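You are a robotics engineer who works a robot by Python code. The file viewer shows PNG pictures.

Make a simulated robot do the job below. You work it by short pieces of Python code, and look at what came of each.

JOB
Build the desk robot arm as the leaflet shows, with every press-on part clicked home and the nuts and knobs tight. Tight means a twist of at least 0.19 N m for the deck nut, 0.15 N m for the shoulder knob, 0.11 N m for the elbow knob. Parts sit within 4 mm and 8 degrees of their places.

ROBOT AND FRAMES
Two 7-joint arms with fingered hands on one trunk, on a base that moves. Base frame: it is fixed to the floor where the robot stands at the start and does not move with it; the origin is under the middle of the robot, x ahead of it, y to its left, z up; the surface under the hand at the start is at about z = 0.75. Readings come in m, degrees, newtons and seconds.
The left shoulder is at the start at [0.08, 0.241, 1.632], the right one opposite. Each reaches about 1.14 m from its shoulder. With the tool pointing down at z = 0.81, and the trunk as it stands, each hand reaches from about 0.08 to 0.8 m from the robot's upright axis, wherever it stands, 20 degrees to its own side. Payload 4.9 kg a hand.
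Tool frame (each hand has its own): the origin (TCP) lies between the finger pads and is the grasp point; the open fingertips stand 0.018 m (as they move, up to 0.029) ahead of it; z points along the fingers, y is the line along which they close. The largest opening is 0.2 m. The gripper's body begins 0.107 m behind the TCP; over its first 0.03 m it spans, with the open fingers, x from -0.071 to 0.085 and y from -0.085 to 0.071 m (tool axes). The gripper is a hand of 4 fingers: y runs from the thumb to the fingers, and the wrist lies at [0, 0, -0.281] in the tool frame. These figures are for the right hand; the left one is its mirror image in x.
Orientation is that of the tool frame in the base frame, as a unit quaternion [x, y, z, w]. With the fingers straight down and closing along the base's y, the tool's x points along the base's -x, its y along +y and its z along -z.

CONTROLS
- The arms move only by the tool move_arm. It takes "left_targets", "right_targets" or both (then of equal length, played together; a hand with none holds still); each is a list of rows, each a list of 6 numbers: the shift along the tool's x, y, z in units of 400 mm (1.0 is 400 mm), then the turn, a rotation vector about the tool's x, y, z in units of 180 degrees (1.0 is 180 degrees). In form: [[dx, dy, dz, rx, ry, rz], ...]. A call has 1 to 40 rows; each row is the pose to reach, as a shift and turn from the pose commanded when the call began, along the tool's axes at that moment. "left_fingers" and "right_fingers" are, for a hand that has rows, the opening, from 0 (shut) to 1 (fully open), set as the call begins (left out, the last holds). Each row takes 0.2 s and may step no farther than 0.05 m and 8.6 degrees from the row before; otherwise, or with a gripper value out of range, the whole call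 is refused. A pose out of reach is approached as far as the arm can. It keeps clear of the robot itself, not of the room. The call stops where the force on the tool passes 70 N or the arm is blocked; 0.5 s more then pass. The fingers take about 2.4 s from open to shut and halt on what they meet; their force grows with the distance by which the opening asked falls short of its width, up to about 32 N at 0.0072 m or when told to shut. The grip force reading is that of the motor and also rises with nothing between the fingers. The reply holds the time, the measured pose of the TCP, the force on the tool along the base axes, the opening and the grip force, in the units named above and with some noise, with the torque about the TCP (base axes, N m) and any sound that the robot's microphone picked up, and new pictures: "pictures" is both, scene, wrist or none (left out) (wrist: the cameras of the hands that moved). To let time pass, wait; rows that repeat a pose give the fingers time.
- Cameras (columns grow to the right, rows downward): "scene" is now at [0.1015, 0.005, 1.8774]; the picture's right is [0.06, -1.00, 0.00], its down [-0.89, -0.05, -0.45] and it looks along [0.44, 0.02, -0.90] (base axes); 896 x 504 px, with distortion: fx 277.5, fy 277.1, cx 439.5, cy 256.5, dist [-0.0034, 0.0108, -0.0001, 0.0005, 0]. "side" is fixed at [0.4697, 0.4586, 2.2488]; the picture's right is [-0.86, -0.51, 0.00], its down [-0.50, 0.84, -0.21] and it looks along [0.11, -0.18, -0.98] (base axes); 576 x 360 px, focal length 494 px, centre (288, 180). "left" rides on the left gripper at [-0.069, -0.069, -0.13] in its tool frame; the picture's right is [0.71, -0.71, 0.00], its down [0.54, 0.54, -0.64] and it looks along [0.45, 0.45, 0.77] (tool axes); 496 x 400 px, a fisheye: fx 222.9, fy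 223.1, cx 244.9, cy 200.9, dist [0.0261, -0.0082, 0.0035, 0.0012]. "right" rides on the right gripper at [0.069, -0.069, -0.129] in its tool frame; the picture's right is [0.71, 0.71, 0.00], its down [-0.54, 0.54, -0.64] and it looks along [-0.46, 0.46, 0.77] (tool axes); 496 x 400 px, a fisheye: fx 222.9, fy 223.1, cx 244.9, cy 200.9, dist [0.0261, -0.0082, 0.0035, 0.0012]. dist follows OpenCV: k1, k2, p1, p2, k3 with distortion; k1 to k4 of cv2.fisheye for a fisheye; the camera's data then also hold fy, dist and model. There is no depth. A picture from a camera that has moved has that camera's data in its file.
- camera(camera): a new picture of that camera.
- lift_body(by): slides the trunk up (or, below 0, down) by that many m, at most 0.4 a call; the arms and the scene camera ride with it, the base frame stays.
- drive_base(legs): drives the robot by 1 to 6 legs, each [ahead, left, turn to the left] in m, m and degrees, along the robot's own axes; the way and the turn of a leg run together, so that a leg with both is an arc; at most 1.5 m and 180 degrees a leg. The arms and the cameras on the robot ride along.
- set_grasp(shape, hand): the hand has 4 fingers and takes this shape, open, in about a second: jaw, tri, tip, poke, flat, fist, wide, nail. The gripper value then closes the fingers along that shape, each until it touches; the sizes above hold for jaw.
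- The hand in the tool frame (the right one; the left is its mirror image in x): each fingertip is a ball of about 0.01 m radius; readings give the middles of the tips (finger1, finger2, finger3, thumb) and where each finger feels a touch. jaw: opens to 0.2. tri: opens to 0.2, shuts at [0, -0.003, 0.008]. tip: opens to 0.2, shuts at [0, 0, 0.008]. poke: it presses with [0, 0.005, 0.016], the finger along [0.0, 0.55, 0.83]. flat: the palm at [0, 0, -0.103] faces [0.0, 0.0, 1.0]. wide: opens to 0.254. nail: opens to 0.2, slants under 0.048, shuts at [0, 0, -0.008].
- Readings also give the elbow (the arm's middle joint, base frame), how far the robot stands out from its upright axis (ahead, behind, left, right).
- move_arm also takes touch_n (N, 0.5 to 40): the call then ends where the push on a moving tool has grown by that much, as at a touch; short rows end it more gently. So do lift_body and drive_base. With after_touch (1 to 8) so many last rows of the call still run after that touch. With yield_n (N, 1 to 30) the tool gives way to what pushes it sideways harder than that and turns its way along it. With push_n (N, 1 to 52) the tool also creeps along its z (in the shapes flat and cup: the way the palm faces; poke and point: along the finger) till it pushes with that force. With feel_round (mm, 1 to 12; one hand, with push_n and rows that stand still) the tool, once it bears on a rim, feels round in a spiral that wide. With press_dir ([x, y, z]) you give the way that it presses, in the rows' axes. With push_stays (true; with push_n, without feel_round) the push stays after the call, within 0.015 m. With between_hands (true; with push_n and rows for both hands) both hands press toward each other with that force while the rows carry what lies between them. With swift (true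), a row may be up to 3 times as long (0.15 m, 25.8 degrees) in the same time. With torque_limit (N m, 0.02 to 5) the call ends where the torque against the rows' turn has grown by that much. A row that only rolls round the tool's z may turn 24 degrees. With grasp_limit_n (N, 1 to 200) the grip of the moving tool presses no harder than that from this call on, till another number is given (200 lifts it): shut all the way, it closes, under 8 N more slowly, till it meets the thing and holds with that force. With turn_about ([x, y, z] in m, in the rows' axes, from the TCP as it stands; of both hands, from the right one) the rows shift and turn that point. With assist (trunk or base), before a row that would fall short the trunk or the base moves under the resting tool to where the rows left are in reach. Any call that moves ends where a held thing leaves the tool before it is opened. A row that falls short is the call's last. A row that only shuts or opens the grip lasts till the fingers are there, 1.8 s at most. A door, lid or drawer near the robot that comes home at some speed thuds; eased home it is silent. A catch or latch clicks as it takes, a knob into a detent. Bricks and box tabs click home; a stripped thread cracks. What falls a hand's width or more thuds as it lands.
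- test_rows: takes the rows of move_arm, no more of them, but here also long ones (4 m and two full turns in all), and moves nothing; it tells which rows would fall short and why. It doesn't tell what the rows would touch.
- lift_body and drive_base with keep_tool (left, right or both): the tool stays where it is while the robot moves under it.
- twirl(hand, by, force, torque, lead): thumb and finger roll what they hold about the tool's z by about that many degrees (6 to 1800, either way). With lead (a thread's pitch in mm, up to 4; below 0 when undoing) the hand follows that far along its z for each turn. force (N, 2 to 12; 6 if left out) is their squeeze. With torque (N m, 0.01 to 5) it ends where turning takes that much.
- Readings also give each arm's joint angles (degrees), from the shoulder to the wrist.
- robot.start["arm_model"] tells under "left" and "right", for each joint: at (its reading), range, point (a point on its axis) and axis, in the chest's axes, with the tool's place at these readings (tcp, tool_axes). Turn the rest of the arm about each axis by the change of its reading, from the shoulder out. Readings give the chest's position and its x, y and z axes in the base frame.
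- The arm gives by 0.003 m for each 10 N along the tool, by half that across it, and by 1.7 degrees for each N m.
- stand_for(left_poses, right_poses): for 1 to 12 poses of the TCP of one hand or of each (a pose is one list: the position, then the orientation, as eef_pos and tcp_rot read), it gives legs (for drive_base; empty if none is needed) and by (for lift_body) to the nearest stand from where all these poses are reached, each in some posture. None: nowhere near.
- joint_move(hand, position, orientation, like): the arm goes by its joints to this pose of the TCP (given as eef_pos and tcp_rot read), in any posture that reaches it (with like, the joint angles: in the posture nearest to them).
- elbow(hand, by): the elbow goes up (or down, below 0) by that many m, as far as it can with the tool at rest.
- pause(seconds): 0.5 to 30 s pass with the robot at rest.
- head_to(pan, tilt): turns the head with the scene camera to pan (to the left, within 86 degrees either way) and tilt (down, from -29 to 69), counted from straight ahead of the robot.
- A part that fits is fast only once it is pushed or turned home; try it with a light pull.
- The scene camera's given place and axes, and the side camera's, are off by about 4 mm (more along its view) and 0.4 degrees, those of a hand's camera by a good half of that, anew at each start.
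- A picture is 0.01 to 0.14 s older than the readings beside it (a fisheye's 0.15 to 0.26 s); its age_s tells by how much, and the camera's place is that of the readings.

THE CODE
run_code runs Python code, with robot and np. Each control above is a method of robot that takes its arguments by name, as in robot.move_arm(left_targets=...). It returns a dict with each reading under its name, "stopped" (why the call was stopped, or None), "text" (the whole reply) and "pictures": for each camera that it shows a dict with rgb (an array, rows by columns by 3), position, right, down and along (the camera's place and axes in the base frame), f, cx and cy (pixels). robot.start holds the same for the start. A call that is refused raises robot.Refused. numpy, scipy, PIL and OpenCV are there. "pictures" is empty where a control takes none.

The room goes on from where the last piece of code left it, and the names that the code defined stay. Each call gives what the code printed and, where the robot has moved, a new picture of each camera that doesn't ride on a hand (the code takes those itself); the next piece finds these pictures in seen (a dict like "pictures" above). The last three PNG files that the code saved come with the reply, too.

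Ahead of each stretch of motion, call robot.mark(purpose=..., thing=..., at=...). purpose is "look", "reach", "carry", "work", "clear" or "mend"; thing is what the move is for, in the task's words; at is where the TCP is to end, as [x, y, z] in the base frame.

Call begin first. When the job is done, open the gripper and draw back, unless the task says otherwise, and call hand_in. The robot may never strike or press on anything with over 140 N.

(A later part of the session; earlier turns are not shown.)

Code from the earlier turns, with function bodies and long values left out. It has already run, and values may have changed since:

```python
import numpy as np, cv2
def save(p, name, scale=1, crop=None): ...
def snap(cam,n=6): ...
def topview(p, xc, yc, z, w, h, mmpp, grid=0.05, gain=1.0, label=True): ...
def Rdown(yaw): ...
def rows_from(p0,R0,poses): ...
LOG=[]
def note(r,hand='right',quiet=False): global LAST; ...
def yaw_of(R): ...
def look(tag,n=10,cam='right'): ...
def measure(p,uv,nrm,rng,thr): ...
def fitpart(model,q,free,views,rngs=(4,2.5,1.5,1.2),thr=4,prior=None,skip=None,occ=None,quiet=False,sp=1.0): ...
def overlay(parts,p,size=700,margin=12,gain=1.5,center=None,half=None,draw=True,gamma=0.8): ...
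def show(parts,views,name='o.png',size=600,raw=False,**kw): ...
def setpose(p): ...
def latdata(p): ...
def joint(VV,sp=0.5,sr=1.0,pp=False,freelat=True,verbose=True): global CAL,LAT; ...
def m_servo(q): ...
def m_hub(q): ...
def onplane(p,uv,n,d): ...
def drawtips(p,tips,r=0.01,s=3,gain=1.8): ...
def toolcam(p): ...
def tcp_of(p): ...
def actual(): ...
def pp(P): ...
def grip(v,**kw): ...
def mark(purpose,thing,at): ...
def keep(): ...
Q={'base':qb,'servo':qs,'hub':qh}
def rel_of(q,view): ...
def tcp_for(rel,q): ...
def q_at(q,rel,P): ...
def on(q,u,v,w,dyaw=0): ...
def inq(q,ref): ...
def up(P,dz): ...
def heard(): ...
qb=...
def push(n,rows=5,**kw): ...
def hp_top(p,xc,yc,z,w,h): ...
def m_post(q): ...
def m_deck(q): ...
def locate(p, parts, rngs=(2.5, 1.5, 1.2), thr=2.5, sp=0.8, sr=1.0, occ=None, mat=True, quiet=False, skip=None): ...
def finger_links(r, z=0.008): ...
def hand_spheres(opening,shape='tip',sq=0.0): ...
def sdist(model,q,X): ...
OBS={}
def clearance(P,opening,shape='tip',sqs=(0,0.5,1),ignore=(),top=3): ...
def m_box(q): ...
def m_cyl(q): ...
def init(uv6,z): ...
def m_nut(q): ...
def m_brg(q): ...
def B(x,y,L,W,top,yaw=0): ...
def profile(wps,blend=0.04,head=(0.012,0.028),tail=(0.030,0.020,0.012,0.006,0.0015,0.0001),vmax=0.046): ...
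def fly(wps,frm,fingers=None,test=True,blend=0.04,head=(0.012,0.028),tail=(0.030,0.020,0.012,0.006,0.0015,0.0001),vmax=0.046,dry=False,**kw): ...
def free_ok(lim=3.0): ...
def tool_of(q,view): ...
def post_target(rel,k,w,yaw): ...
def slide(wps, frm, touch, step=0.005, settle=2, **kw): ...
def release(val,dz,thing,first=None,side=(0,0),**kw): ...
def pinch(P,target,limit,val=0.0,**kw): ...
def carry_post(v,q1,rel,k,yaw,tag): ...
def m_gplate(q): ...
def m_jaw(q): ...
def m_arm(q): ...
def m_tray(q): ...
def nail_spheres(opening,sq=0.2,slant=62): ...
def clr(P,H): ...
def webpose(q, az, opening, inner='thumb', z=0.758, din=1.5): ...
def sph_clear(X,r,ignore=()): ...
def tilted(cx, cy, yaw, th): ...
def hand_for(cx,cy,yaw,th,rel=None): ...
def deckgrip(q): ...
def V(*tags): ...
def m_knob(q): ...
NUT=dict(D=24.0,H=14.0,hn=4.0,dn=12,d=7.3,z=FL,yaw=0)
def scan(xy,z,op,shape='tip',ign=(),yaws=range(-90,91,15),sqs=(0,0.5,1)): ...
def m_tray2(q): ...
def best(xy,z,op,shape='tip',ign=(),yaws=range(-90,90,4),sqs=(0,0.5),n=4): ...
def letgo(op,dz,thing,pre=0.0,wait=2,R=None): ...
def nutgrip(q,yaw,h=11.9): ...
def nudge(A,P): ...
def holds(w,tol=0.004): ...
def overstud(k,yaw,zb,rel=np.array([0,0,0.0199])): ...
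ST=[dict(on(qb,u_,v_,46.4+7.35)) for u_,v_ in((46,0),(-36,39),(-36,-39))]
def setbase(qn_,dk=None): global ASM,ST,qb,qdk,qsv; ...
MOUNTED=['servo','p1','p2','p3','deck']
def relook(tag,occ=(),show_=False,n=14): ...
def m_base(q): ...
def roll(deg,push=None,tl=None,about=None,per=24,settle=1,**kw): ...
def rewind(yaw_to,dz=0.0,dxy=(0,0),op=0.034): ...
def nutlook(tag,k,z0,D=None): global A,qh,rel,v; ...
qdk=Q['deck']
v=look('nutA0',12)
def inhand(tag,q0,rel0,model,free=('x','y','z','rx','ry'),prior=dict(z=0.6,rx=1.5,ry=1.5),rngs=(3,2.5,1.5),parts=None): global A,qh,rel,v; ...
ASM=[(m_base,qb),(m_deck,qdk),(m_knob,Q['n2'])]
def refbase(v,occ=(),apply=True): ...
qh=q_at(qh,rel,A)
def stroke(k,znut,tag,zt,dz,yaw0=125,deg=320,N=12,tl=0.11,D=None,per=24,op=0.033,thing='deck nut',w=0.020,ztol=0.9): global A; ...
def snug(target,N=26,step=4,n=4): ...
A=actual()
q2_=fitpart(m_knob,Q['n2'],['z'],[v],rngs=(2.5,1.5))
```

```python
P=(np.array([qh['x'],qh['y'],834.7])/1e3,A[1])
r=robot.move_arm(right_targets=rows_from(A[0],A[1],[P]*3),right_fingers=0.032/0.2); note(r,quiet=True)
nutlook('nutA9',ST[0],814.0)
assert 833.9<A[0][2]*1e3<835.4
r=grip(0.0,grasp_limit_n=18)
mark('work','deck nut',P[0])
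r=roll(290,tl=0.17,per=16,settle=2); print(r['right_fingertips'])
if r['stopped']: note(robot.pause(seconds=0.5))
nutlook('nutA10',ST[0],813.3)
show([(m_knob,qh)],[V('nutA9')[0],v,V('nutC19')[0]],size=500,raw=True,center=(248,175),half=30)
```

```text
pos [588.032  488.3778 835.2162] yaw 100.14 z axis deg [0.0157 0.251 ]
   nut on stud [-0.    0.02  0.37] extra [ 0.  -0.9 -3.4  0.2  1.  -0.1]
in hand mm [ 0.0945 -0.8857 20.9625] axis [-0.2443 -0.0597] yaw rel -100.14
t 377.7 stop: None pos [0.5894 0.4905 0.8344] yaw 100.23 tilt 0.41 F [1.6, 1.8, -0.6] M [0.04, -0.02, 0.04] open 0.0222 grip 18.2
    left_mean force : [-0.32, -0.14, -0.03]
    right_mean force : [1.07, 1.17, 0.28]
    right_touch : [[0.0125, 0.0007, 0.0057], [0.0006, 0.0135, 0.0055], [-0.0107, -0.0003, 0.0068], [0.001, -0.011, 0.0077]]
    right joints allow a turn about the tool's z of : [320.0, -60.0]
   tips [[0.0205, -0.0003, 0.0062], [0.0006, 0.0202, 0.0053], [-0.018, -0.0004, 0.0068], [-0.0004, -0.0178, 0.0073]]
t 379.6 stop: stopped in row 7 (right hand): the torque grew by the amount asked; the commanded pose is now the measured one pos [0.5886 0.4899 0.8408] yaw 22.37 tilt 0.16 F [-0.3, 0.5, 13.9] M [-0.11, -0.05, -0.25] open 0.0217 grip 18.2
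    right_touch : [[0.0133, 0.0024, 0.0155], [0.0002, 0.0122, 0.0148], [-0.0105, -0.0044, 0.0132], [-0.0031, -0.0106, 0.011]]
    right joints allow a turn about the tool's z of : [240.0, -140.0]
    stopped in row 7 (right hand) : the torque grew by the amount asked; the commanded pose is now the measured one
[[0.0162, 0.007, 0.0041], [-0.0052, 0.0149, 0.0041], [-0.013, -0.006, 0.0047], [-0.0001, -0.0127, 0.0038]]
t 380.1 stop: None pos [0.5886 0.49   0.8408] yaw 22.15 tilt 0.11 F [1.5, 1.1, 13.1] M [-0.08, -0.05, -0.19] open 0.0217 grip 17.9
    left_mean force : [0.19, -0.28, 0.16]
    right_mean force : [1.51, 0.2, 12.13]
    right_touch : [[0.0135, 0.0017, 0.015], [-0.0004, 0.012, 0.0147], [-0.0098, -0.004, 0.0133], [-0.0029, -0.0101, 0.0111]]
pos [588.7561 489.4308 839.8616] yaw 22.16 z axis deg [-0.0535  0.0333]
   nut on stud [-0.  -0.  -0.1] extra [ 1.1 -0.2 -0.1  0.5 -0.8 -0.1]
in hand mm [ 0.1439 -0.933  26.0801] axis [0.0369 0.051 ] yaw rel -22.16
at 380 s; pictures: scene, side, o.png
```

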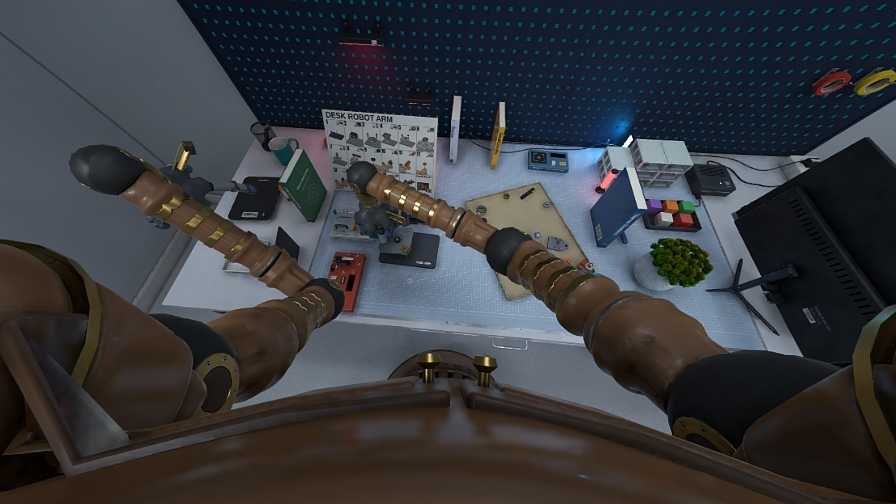

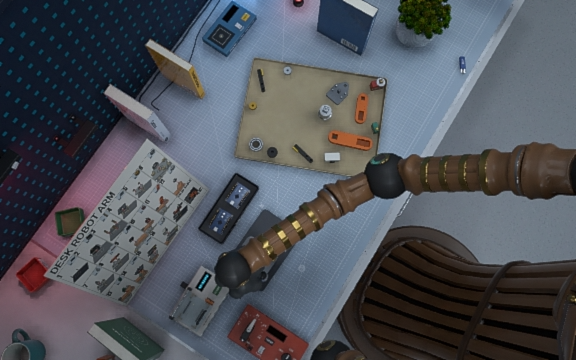

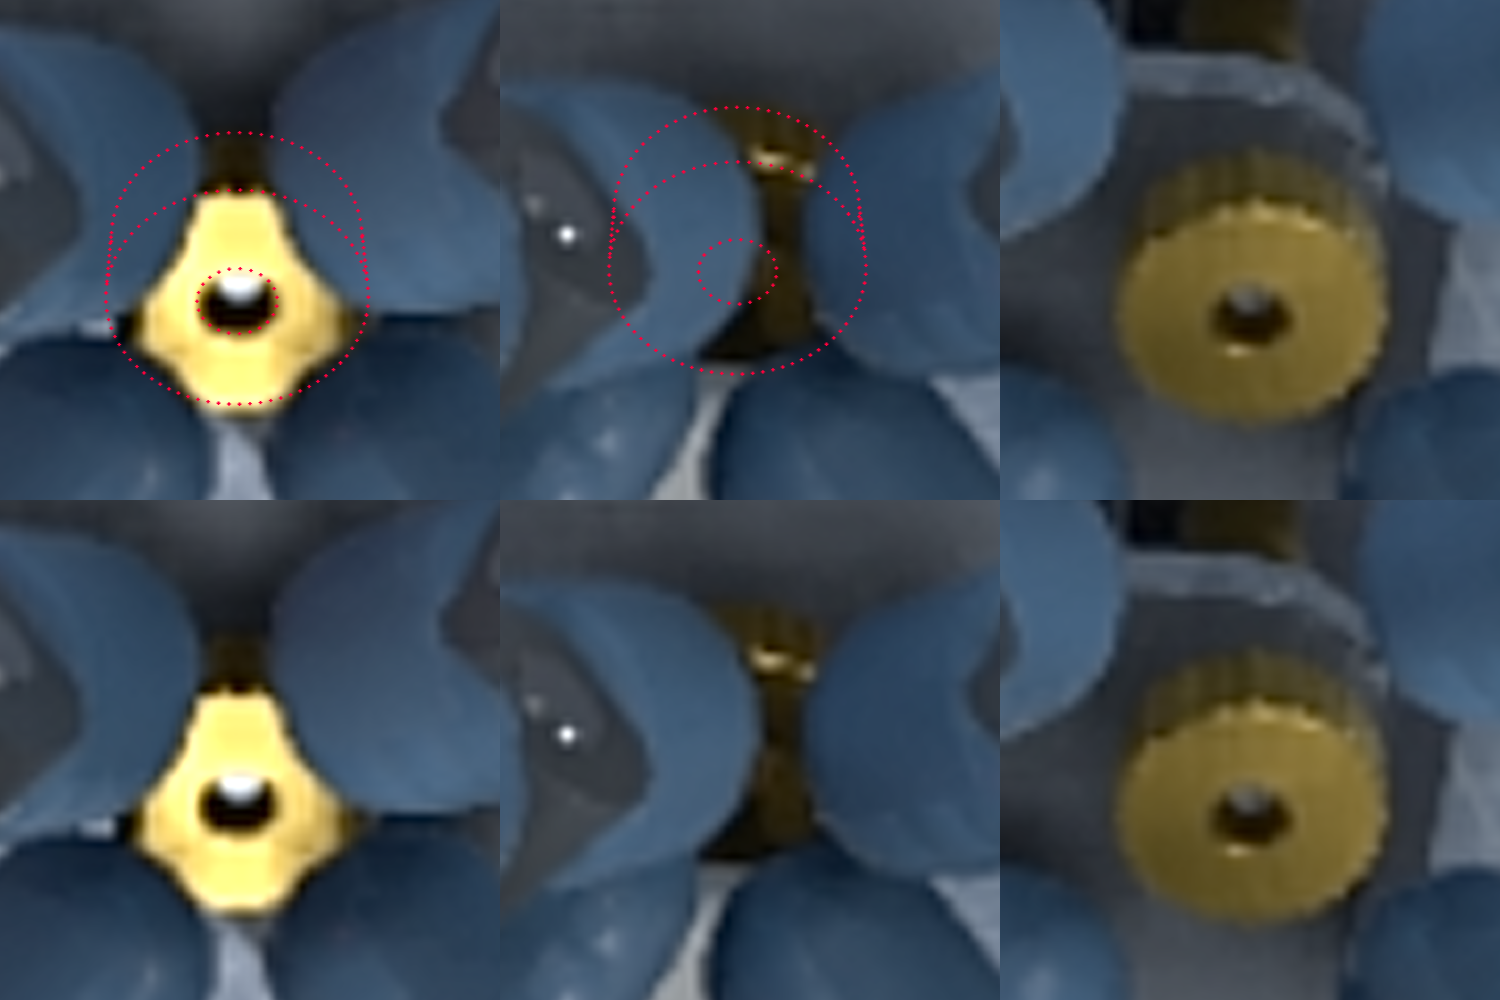

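```python
mark('mend','deck nut',[ST[0]['x']/1e3,ST[0]['y']/1e3,0.834])
rows=[[0,0,-0.002/0.4,0,0,0]]*3+[[0,0,-0.001/0.4,0,0,-a/180] for a in (7,15,21,22,22,22)]
r=robot.move_arm(right_targets=rows,right_fingers=0.036/0.2); note(r); print(r['right_fingertips'])
nutlook('nutA11',ST[0],813.5)
b,d=refbase(v,[(m_knob,qh)]); locate(v,ASM,occ=[(m_knob,qh)],quiet=True); A=tcp_of(v)
show([(m_knob,qh)],[V('nutA9')[0],v,V('nutC19')[0]],size=500,raw=True,center=(248,175),half=30)
```

```text
t 381.9 stop: None pos [0.5879 0.4882 0.8365] yaw 44.77 tilt 0.51 F [-0.4, 0.2, 0.1] M [0.03, 0.0, 0.01] open 0.036 grip 0.2
    left_mean force : [0.14, -0.72, -0.1]
    right_mean force : [0.08, -0.17, 0.08]
    right joints allow a turn about the tool's z of : [260.0, -110.0]
[[0.0281, -0.0003, 0.0078], [0.0, 0.0282, 0.0081], [-0.0284, 0.0, 0.0084], [0.0002, -0.0287, 0.0089]]
pos [587.6929 487.5199 835.7227] yaw 44.81 z axis deg [-0.4902 -0.0696]
   nut on stud [ 0.99  0.39 -2.23] extra [ 0.6 -0.4 -0.5  1.8  1.7 -0.2]
in hand mm [-2.2574  0.655  24.0605] axis [0.3968 0.296 ] yaw rel -44.81
mat only: base [-0.37  0.34  0.02] deck [-0.36  0.15  0.21] mat n 231 mad 0.09
at 382 s; pictures: scene, side, o.png
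```

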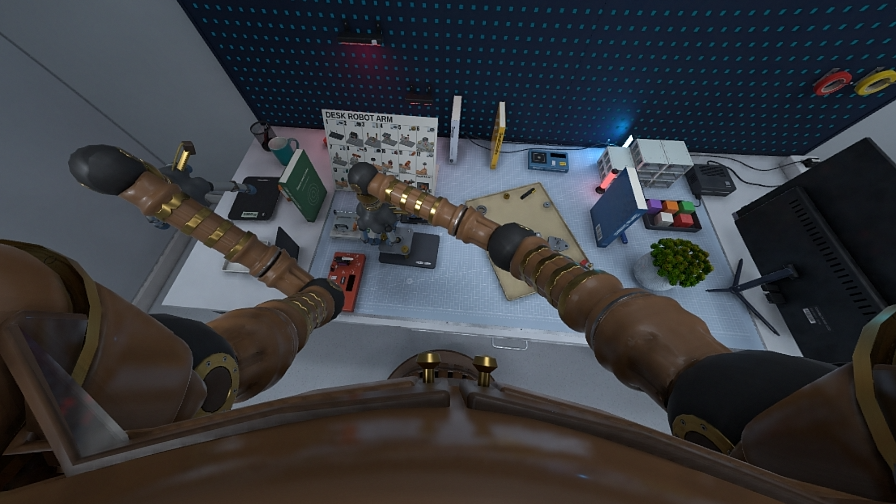

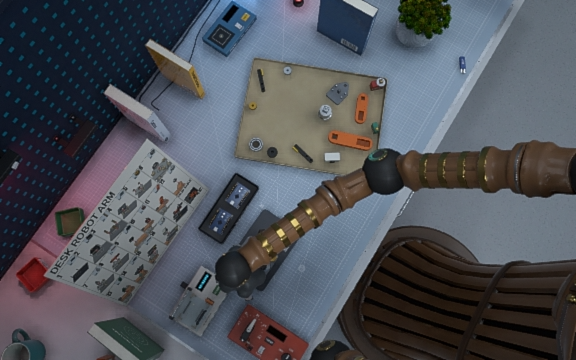

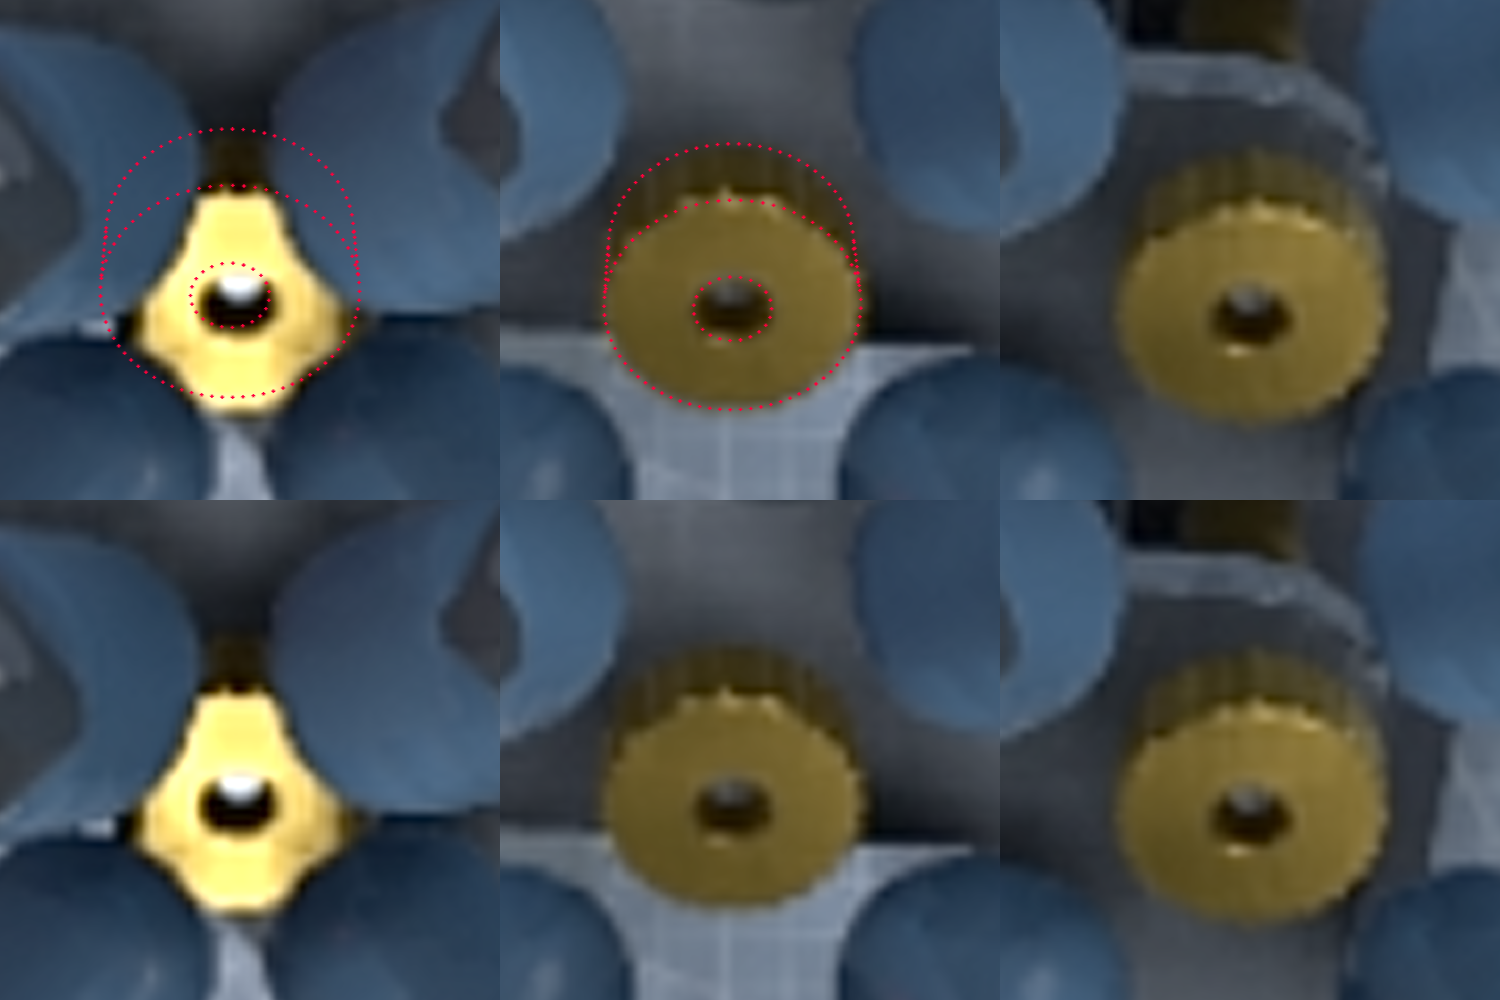

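```python
def tighten(k,target=0.245,N=24,zt=833.0,steps=4,step=5,dz=0.0005):
    global A
    P=(np.array([k['x'],k['y'],zt-2.5])/1e3,Rdown(yaw_of(A[1])))
    r=slide([up(P,0.0045),P],A,2.0,step=0.0012)
    assert r['stopped']
    r=robot.move_arm(right_targets=[[0,0,-dz/0.4,0,0,0]]*2); note(r,quiet=True)
    r=grip(0.0,grasp_limit_n=N)
    mark('work','deck nut',P[0]+[0,0,0.003])
    for i in range(steps):
        r=robot.move_arm(right_targets=[[0,0,0,0,0,a*step/180] for a in (0.6,1,1)]); note(r); print('   ',(np.array(r['right_fingertips'])*1e3).round(1).tolist())
        if r['right_moment'][2]>target: break
    return r
r=tighten(dict(x=ST[0]['x'],y=ST[0]['y']+0.2))
```

```text
t 383.3 stop: None pos [0.5899 0.4893 0.8338] yaw 44.56 tilt 0.26 F [-2.0, -1.0, 10.2] M [-0.07, 0.05, -0.03] open 0.0359 grip 0.0
    right joints allow a turn about the tool's z of : [260.0, -110.0]
Traceback (most recent call last):
  File "code159", line 13, in <module>
    r=tighten(dict(x=ST[0]['x'],y=ST[0]['y']+0.2))
  File "code159", line 5, in tighten
    assert r['stopped']
           ~^^^^^^^^^^^
AssertionError
at 383 s; pictures: scene, side
```

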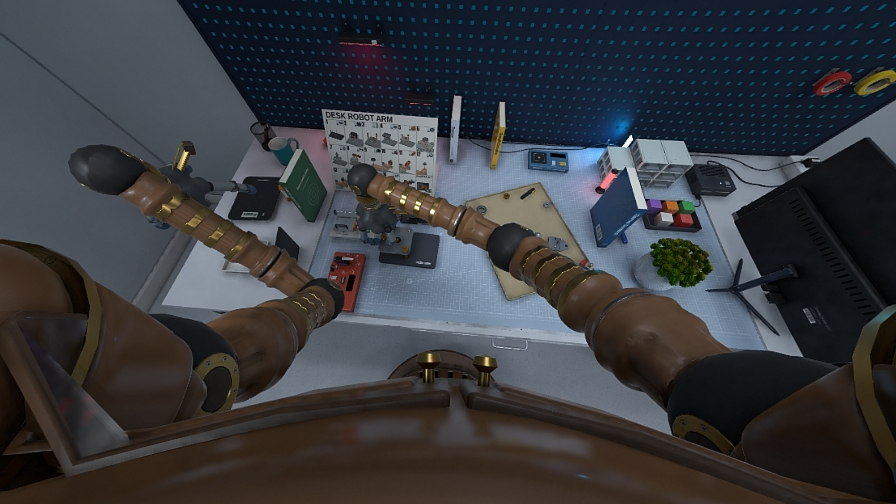

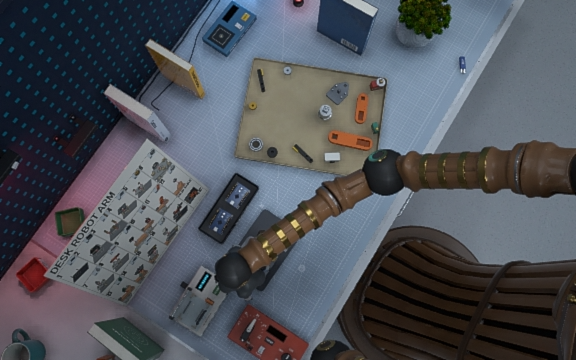

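```python
r=robot.move_arm(right_targets=[[0,0,-0.0036/0.4,0,0,0]]*3); note(r)
nutlook('nutA12',ST[0],813.0)
assert abs(r['right_mean force'][2])<1.5 or abs(r['right_force'][2])<1.2
def twist(target=0.245,N=24,steps=4,step=5,thing='deck nut'):
    r=grip(0.0,grasp_limit_n=N)
    mark('work',thing,r['right_eef_pos'])
    for i in range(steps):
        r=robot.move_arm(right_targets=[[0,0,0,0,0,a*step/180] for a in (0.6,1,1)]); note(r); print('   ',(np.array(r['right_fingertips'])*1e3).round(1).tolist())
        if r['right_moment'][2]>target: break
    return r
r=twist()
```

```text
t 384.0 stop: None pos [0.5903 0.4899 0.8339] yaw 44.67 tilt 0.26 F [-0.1, -0.7, -0.3] M [0.0, -0.01, 0.05] open 0.0358 grip 0.0
    left_mean force : [-0.34, -0.1, -0.11]
    right_mean force : [0.29, -0.19, 0.05]
    right joints allow a turn about the tool's z of : [260.0, -110.0]
pos [589.591  489.2079 833.278 ] yaw 44.71 z axis deg [ 0.1447 -0.099 ]
   nut on stud [-0.04  0.26 -1.06] extra [ 0.8 -0.2  0.6  1.9  0.7  0.4]
in hand mm [ 1.1518  0.2014 20.4578] axis [-0.0332 -0.1721] yaw rel -44.71
t 385.6 stop: None pos [0.5899 0.4899 0.8335] yaw 44.77 tilt 0.26 F [-0.9, 0.9, -0.5] M [-0.01, 0.0, 0.04] open 0.0182 grip 16.8
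    left_mean force : [0.1, -0.13, 0.06]
    right_mean force : [-0.49, -0.03, 0.37]
    right_touch : [[0.0122, -0.0004, 0.0081], [-0.0009, 0.0126, 0.0077], [-0.0115, -0.0014, 0.0073], [-0.0003, -0.0116, 0.0077]]
    right joints allow a turn about the tool's z of : [260.0, -110.0]
   tips [[0.0182, -0.0014, 0.0074], [0.0002, 0.0185, 0.0074], [-0.0172, -0.0001, 0.0071], [0.0, -0.0161, 0.0083]]
t 387.2 stop: None pos [0.5903 0.49   0.8335] yaw 39.99 tilt 0.23 F [0.2, 0.9, -2.3] M [0.0, 0.04, 0.23] open 0.0181 grip 24.2
    right_touch : [[0.0136, -0.0003, 0.0074], [0.0014, 0.013, 0.0084], [-0.012, -0.0011, 0.0071], [0.0004, -0.0127, 0.0074]]
    right joints allow a turn about the tool's z of : [260.0, -120.0]
    [[18.2, -1.4, 7.4], [1.1, 18.3, 8.3], [-17.2, -0.1, 7.1], [-0.1, -16.9, 6.8]]
t 388.1 stop: None pos [0.5903 0.49   0.8336] yaw 35.28 tilt 0.36 F [2.6, 1.5, -2.8] M [-0.02, 0.02, 0.31] open 0.0182 grip 23.5
    right_touch : [[0.0142, -0.0007, 0.0081], [0.0012, 0.0131, 0.0074], [-0.0106, 0.0003, 0.0073], [0.0008, -0.0123, 0.0066]]
    right joints allow a turn about the tool's z of : [250.0, -120.0]
    [[19.2, -1.9, 8.7], [2.1, 18.0, 7.9], [-17.3, 1.9, 7.2], [-0.1, -16.9, 6.8]]
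at 388 s; pictures: scene, side
```

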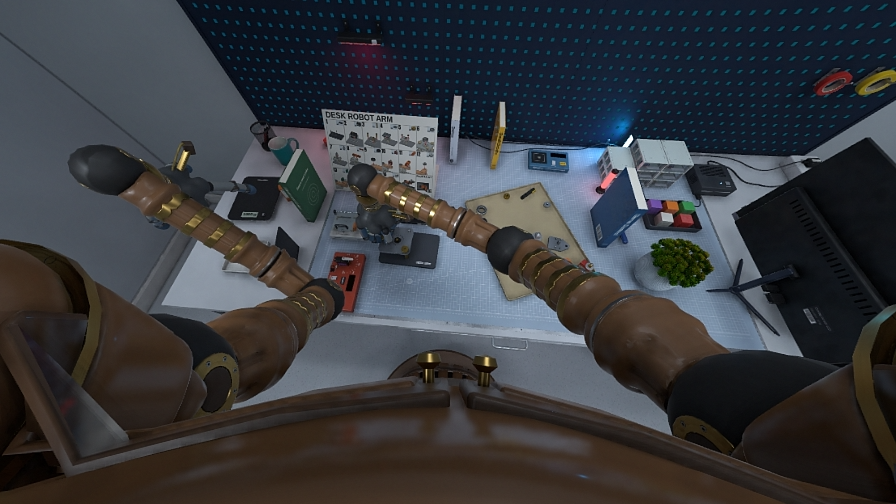

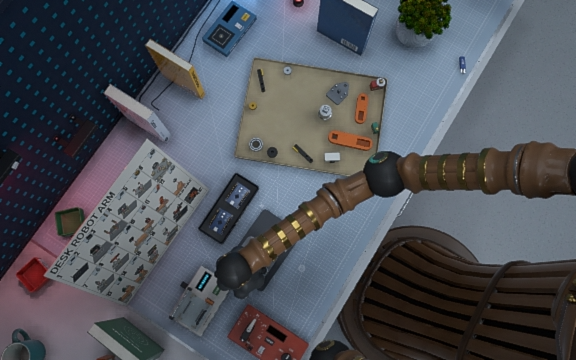

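```python
Q['n1']=dict(NUT); Q['n1'].update(on(ST[0],0,0,-0.9)); OBS['n1']=(m_knob,Q['n1']); MOUNTED.append('n1'); del OBS['nutA']
letgo(0.06,0.03,'deck nut')
note(robot.set_grasp(shape='tip',hand='right'),quiet=True)
P=nutgrip(Q['nutB'],27,h=11.7)
mark('reach','deck nut',P[0])
wp=[([0.66,0.22,0.865],Rdown(30)),([0.80,0.06,0.84],Rdown(27)),up(P,0.045),up(P,0.018)]
poses=fly(wp,actual(),dry=True); print([clearance(p_,0.1 if i<6 else 0.032,'tip',sqs=(0,),ignore=('nutB',),top=1)[0] for i,p_ in enumerate(poses)])
print(OBS['yellowbook'][1],OBS['pinkbook'][1])
```

```text
t 391.4 stop: None pos [0.5901 0.4899 0.8646] yaw 34.80 tilt 0.41 F [-0.4, 1.6, 0.7] M [-0.03, 0.01, -0.06] open 0.0612 grip 0.1
    right joints allow a turn about the tool's z of : [250.0, -130.0]
19 every row is in reach
right fingertips at the last pose, as now bent (base frame): [[0.716, -0.031, 0.799], [0.794, 0.131, 0.781], [0.97, 0.098, 0.799], [0.893, -0.065, 0.78]]
[('base', (30.7, 4)), ('n1', (22.3, 2)), ('n1', (23.7, 2)), ('deck', (32.0, 2)), ('deck', (33.3, 2)), ('deck', (55.2, 2)), ('boards', (76.9, 4)), ('boards', (76.1, 2)), ('knobS', (72.0, 4)), ('knobS', (67.7, 4)), ('knobS', (63.0, 2)), ('brg', (61.2, 2)), ('hub', (50.6, 1)), ('yellowbook', (27.7, 3)), ('yellowbook', (16.6, 3)), ('yellowbook', (16.2, 3)), ('yellowbook', (16.2, 3)), ('yellowbook', (16.2, 3)), ('yellowbook', (16.2, 3))]
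{'x': 1075, 'y': 75, 'z': 750, 'yaw': 0, 'L': 150, 'W': 30, 'H': 210} {'x': 1090, 'y': 258, 'z': 750, 'yaw': 0, 'L': 150, 'W': 40, 'H': 210}
at 392 s; pictures: scene, side
```

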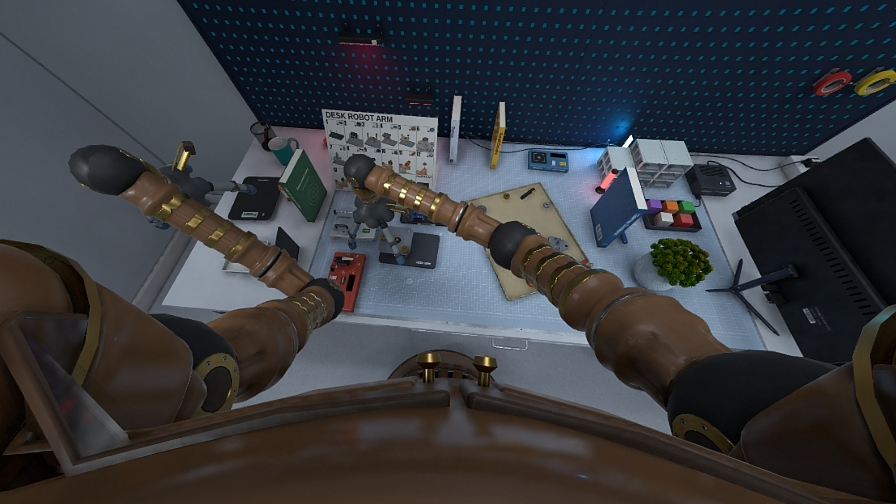

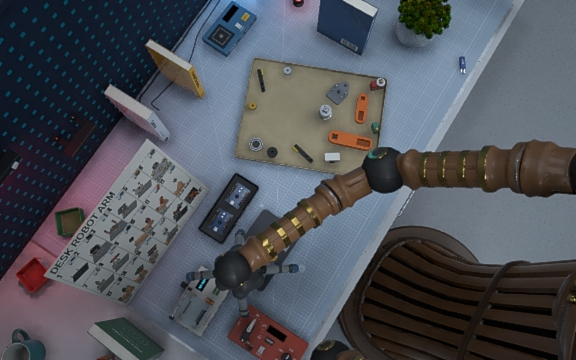

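```python
sc=snap('scene',8); sd_=snap('side',8)
p_=V('deck23')[0]; p2_=V('deck18')[0]
save(np.hstack([topview(x,1.0,0.08,0.75,0.2,0.2,0.4,gain=1.4) for x in (sd_,sc,p_)]),'t.png')
```

```text
at 392 s; pictures: t.png
```

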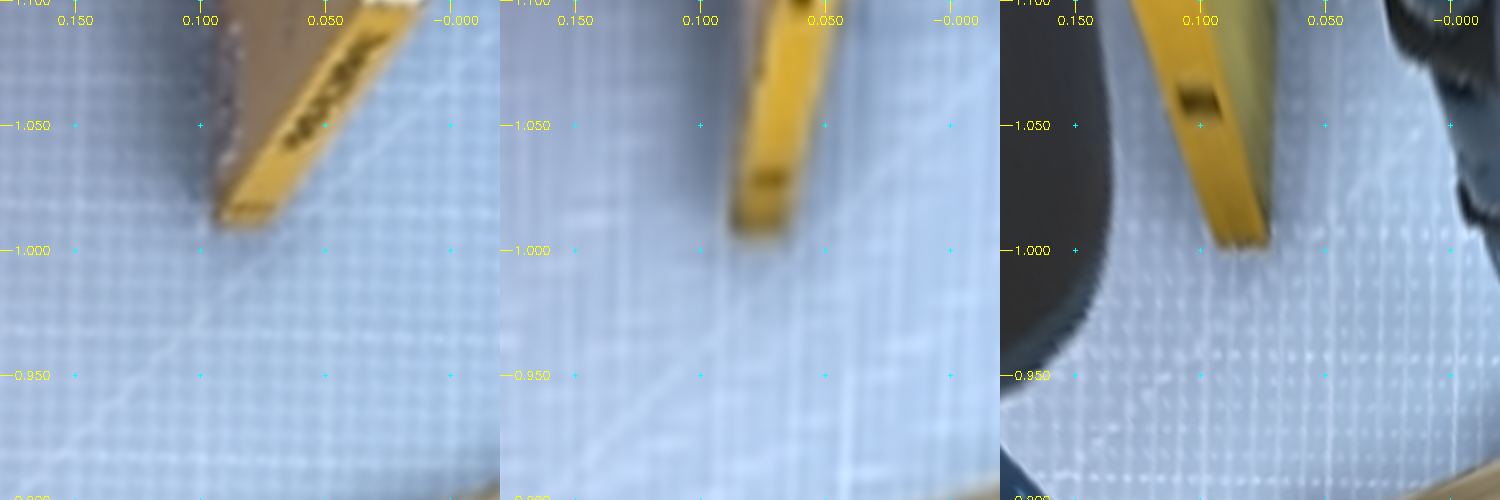

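```python
OBS['yellowbook']=(m_box,dict(OBS['yellowbook'][1],y=82,x=1076))
P=nutgrip(Q['nutB'],31,h=11.7)
wp=[([0.66,0.22,0.865],Rdown(32)),([0.80,0.06,0.84],Rdown(31)),up(P,0.045),up(P,0.018)]
fly(wp,actual(),fingers=0.032/0.2); free_ok()
v=look('nutB0',12); locate(v,[(m_jaw,Q['jaw2'])]); A=tcp_of(v); pp(A)
qn=fitpart(m_knob,Q['nutB'],['x','y'],[v],rngs=(5,4,2.5,1.5))
save(v,'v.png',2); show([(m_knob,qn)],[v],size=500,raw=True)
```

```text
t 397.1 stop: None pos [0.8425 0.0319 0.7891] yaw 30.74 tilt 0.23 F [0.2, -0.2, 1.0] M [-0.02, 0.0, 0.01] open 0.0308 grip 0.0
    right joints allow a turn about the tool's z of : [290.0, -70.0]
locate nutB0 [-0.15 -0.91 -1.39  1.45  1.63 -0.28] sd [0.14 0.17 0.15 0.66 0.57 0.27] n [356] 204
pos [843.2501  32.9826 788.4212] yaw 30.71 z axis deg [-0.1104  0.1566]
x=844.88(0.06) y=32.37(0.07) | n [115] mad px 0.25
at 397 s; pictures: scene, side, v.png, o.png
```

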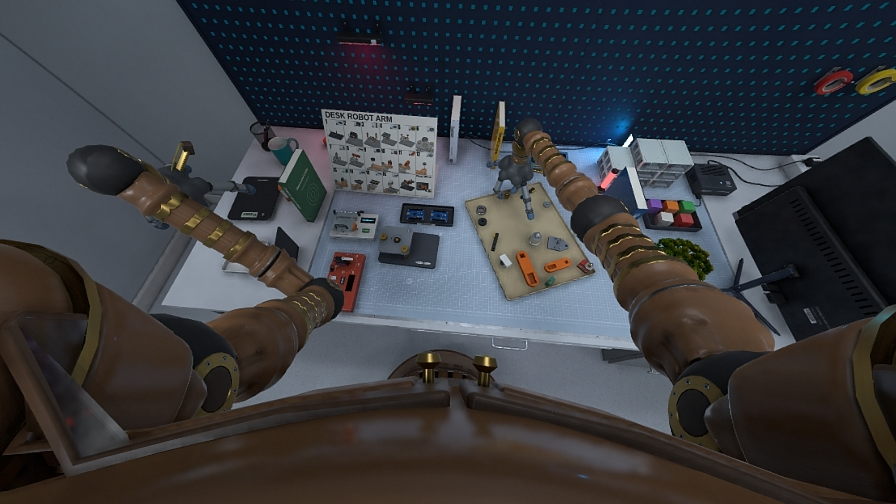

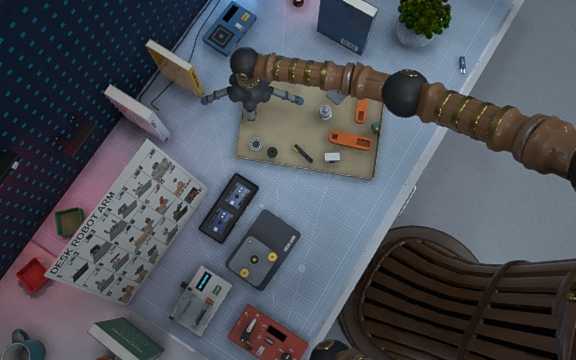

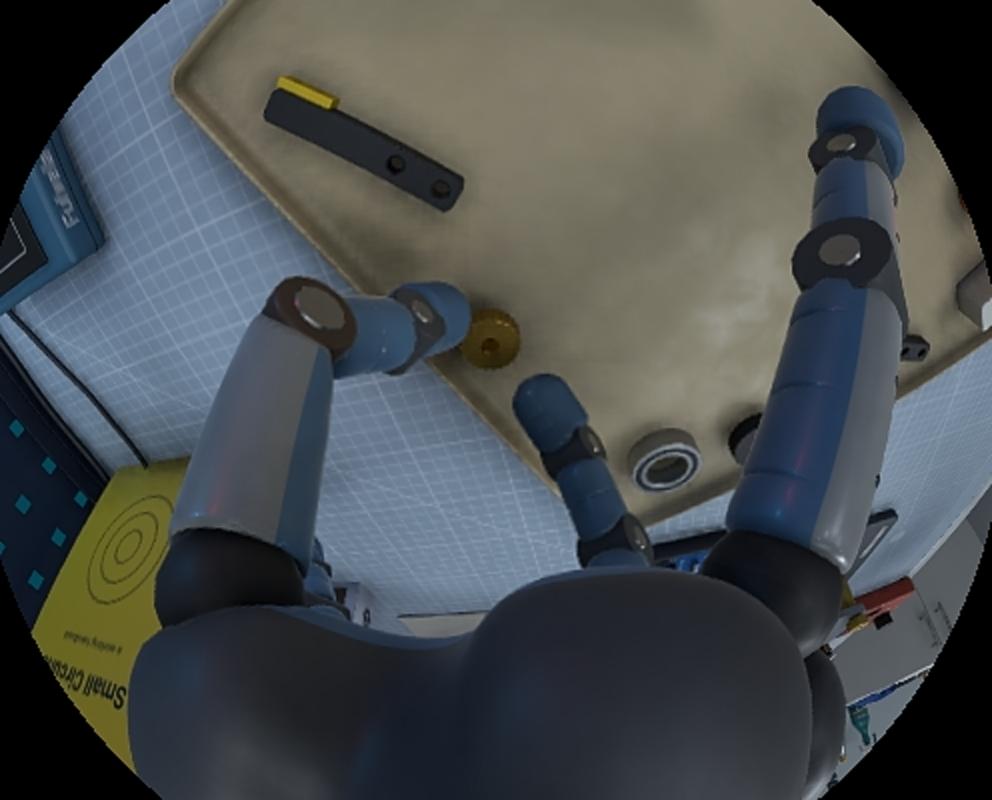

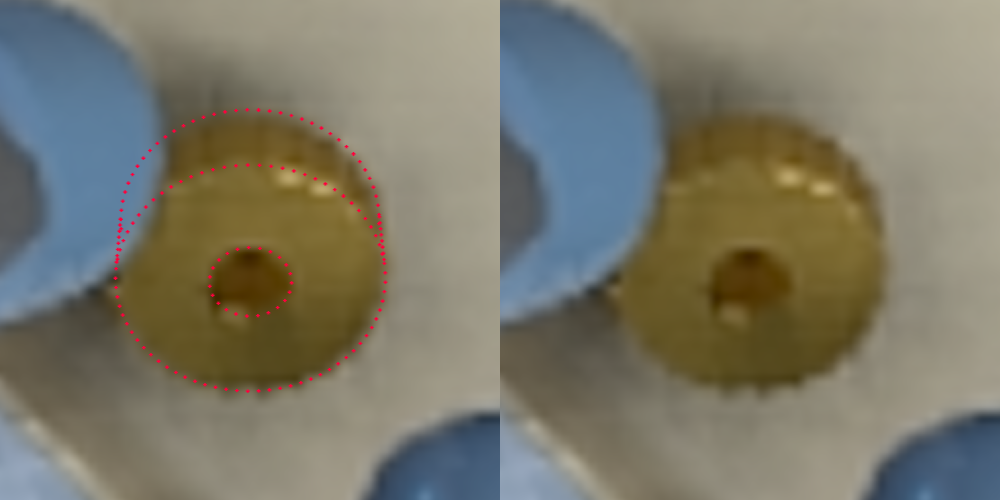

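```python
P=nutgrip(qn,30.7,h=11.8)
r=slide([up(P,0.012),P],A,2.5); free_ok()
v=look('nutB1',12); locate(v,[(m_jaw,Q['jaw2'])]); A=tcp_of(v); pp(A)
qn=fitpart(m_knob,qn,['x','y'],[v],rngs=(2.5,1.5)); rel=tool_of(qn,v)
if abs(rel[0][0])>0.0008 or rel[0][2]>0.0208: A=nudge(A,(nutgrip(qn,0,h=11.8)[0],A[1]))
relN=(np.array([0,0,min(rel[0][2],0.0205)]),rel[1])
r=grip(0.0,grasp_limit_n=12); holds(0.020)
H=overstud(2,70,826.5)
mark('carry','deck nut',overstud(2,70,818)[0])
fly([(A[0]+[-0.005,0,0.06],A[1]),([0.74,0.2,0.868],Rdown(48)),up(H,0.022),H],A,blend=0.035); holds(0.020)
ASM=[(m_base,qb),(m_deck,qdk),(m_knob,Q['n2']),(m_knob,Q['n1'])]
inhand('nutB2',qn,relN,m_knob); print(inq(qh,ST[2]))
b,d=refbase(v,[(m_knob,qh)]); locate(v,ASM,occ=[(m_knob,qh)],quiet=True); A=tcp_of(v)
show([(m_knob,qh)]+ASM,[v],size=800,raw=True,center=(248,170),half=110)
```

```text
t 398.8 stop: None pos [0.8447 0.0326 0.7757] yaw 30.74 tilt 0.23 F [0.9, -0.7, 0.7] M [0.04, 0.0, 0.02] open 0.0308 grip 0.0
    right joints allow a turn about the tool's z of : [290.0, -70.0]
locate nutB1 [ 0.48 -0.82 -1.02  0.54  1.94  0.57] sd [0.13 0.15 0.15 0.59 0.56 0.29] n [355] 211
pos [844.5646  33.2004 774.6898] yaw 30.74 z axis deg [-0.1404  0.1608]
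x=845.09(0.06) y=32.70(0.07) | n [138] mad px 0.26
in hand mm [-0.2038 -0.777  20.8869] axis [0.0385 0.21  ] yaw rel -30.74
t 400.8 stop: None pos [0.8448 0.0316 0.7741] yaw 30.74 tilt 0.23 F [0.2, 0.1, -0.3] M [0.01, 0.0, 0.01] open 0.0204 grip 11.7
    left_mean force : [-0.22, -0.1, 0.01]
    right_mean force : [-0.18, 0.0, 0.26]
    right_touch : [None, [0.0008, 0.0118, 0.0079], None, [-0.0012, -0.0133, 0.0073]]
    right joints allow a turn about the tool's z of : [290.0, -70.0]
   tips [[0.1316, 0.0005, -0.0031], [0.0005, 0.0195, 0.0081], [-0.1333, -0.0005, -0.0046], [-0.0005, -0.02, 0.0084]]
t 405.0 stop: None pos [0.6217 0.4039 0.8446] yaw 69.96 tilt 0.23 F [0.4, 0.2, -1.0] M [0.0, -0.04, 0.03] open 0.0202 grip 12.0
    right_touch : [None, [0.0008, 0.0122, 0.0083], None, [-0.0011, -0.013, 0.0079]]
    right joints allow a turn about the tool's z of : [300.0, -90.0]
locate nutB2 [ 1.11 -1.01  0.11 -0.67  0.16  0.43] sd [0.11 0.12 0.09 0.48 0.4  0.23] n [654, 523, 154, 154] 314
pos [619.8329 403.0102 845.0115] yaw 69.89 z axis deg [ 0.0835 -0.4159]
x=620.53(0.20) y=403.60(0.27) z=824.74(0.33) rx=0.48(0.57) ry=-0.04(0.75) | n [93] mad px 0.19
in hand mm [-0.9205 -0.3724 20.2646] axis [ 0.8267 -0.3506] yaw rel -30.74
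[ -0.432    1.3742  10.8627 -46.7137]
mat only: base [0.14 0.6  0.12] deck [-0.46 -0.34  0.02] mat n 314 mad 0.10
at 405 s; pictures: scene, side, o.png
```

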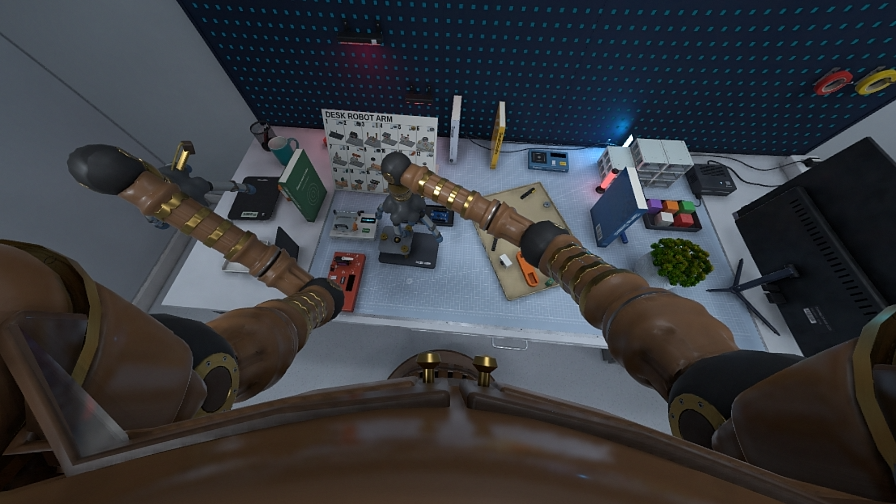

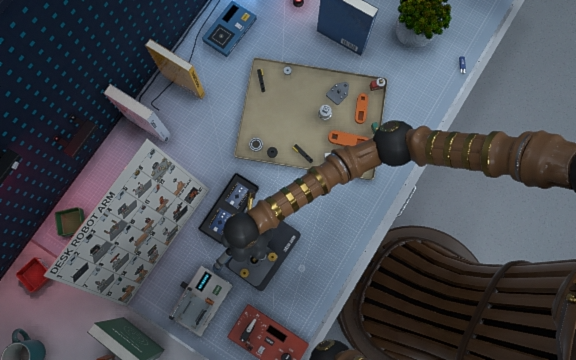

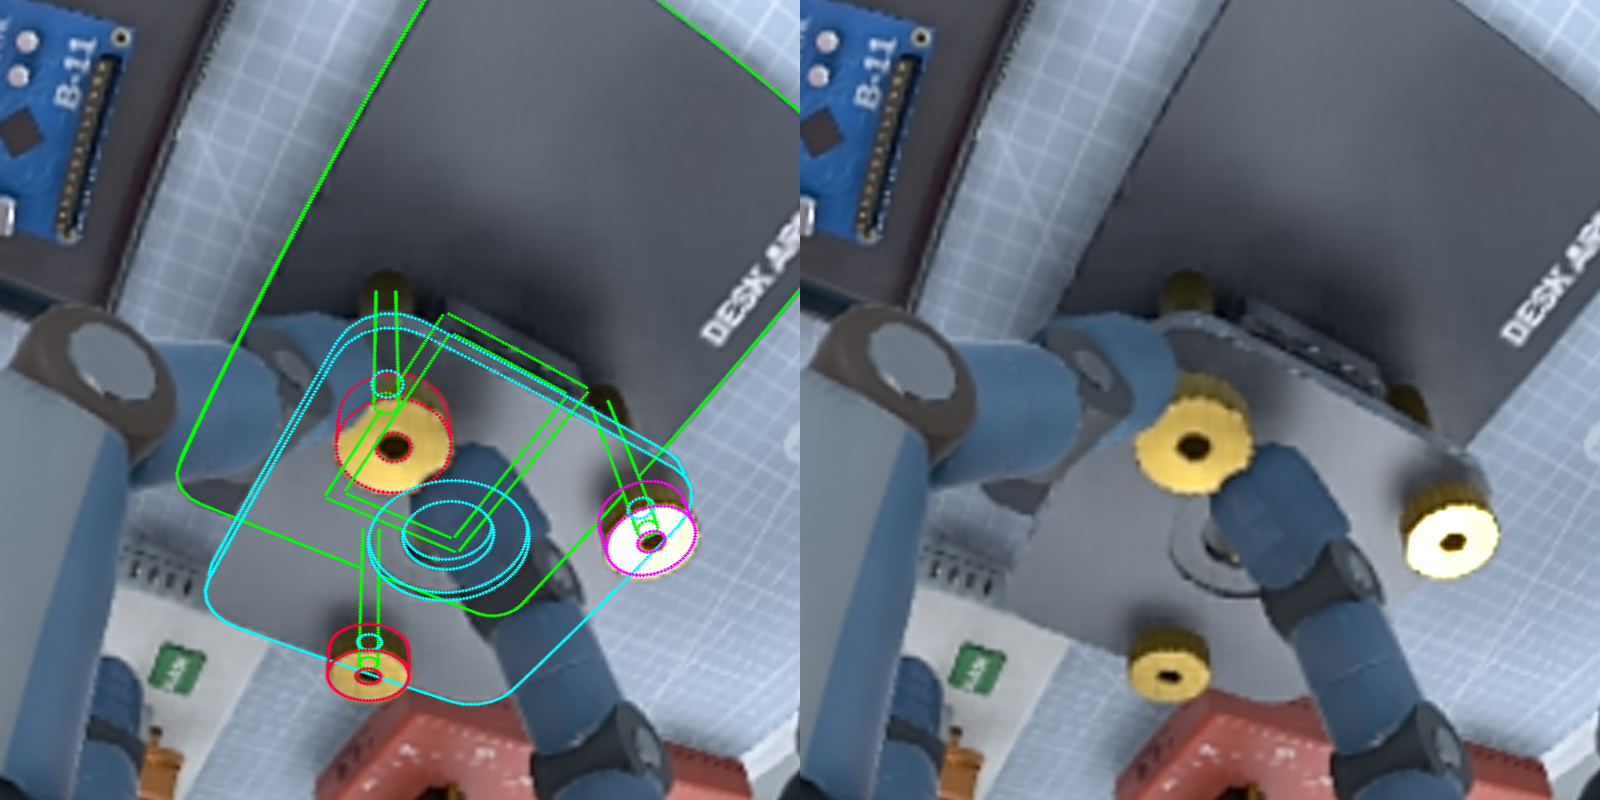

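```python
import inspect
relxy=np.array([rel[0][0],rel[0][1],0.0203])
P1=overstud(2,70,824.5,relxy); P2=overstud(2,70,815,relxy)
mark('carry','deck nut',P2[0])
r=slide([P1,P2],A,3.0,step=0.004)
nutlook('nutB3',ST[2],818.3)
print(qh)
```

```text
t 406.5 stop: stopped in row 5 (right hand): the force on the tool changed by as much as was asked; the commanded pose now lies on the row's line, as far along as the tool got pos [0.6238 0.404  0.8423] yaw 70.30 tilt 0.00 F [-0.1, -0.8, 1.7] M [-0.02, -0.02, 0.03] open 0.0201 grip 11.7
    right_touch : [None, [0.0013, 0.0121, 0.008], None, [-0.0017, -0.0132, 0.0079]]
    right joints allow a turn about the tool's z of : [300.0, -90.0]
    stopped in row 5 (right hand) : the force on the tool changed by as much as was asked; the commanded pose now lies on the row's line, as far along as the tool got
pos [622.8557 402.6607 841.6341] yaw 70.37 z axis deg [-0.0351  0.0661]
   nut on stud [ 0.01 -1.31  6.85] extra [-0.2 -2.3  0.   1.7  1.7  0.9]
in hand mm [-1.2284  0.015  20.9073] axis [-0.0505  0.0553] yaw rel -70.37
{'D': 24.0, 'H': 14.0, 'hn': 4.0, 'dn': 12, 'd': 7.3, 'z': 820.727860560715, 'yaw': 0, 'x': 623.2414431593397, 'y': 403.8468762168388}
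at 406 s; pictures: scene, side
```

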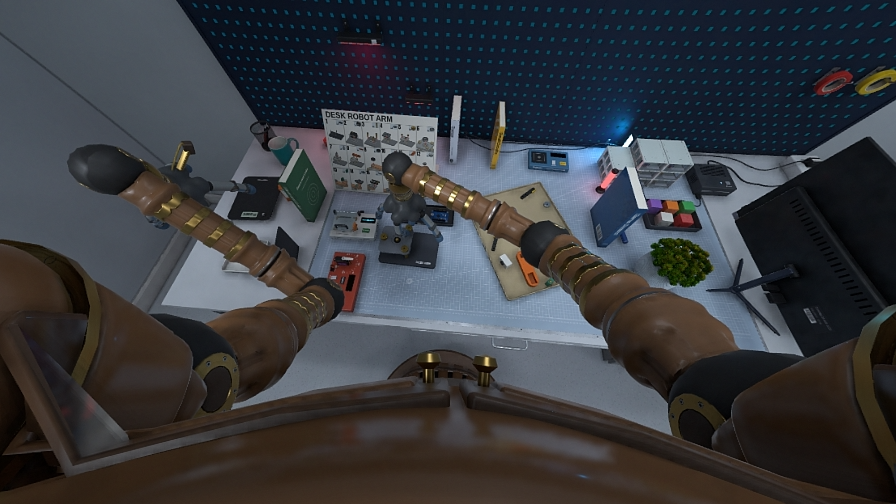

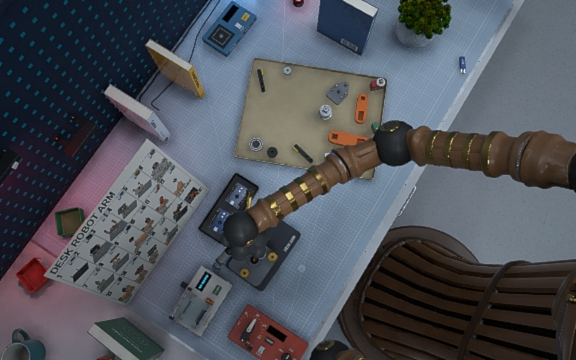

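```python
d=np.array([ST[2]['x']-qh['x'],ST[2]['y']-qh['y'],0])/1e3
P1=(A[0]+d+[0,0,0.0003],A[1]); P2=(A[0]+d+[0,0,-0.006],A[1])
r=slide([P1,P2],A,3.0,step=0.003)
nutlook('nutB4',ST[2],818.3)
print(qh)
```

```text
t 408.3 stop: stopped in row 5 (right hand): the force on the tool changed by as much as was asked; the commanded pose now lies on the row's line, as far along as the tool got pos [0.6218 0.4028 0.8366] yaw 70.30 tilt 0.23 F [-0.3, 2.0, 0.6] M [-0.02, 0.04, 0.03] open 0.0207 grip 12.1
    right_touch : [None, [-0.0002, 0.0118, 0.0075], None, [-0.0013, -0.0119, 0.007]]
    right joints allow a turn about the tool's z of : [300.0, -90.0]
    stopped in row 5 (right hand) : the force on the tool changed by as much as was asked; the commanded pose now lies on the row's line, as far along as the tool got
pos [620.909  402.7738 836.4545] yaw 70.38 z axis deg [-0.0383  0.0894]
   nut on stud [-0.04  0.14  3.5 ] extra [-1.2 -0.9  0.9  0.7  1.6  1. ]
in hand mm [-1.333  -0.4665 19.0798] axis [-0.0714  0.0661] yaw rel -70.38
{'D': 24.0, 'H': 14.0, 'hn': 4.0, 'dn': 12, 'd': 7.3, 'z': 817.375884229633, 'yaw': 0, 'x': 621.7833711233052, 'y': 403.90251359634095}
at 408 s; pictures: scene, side
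```

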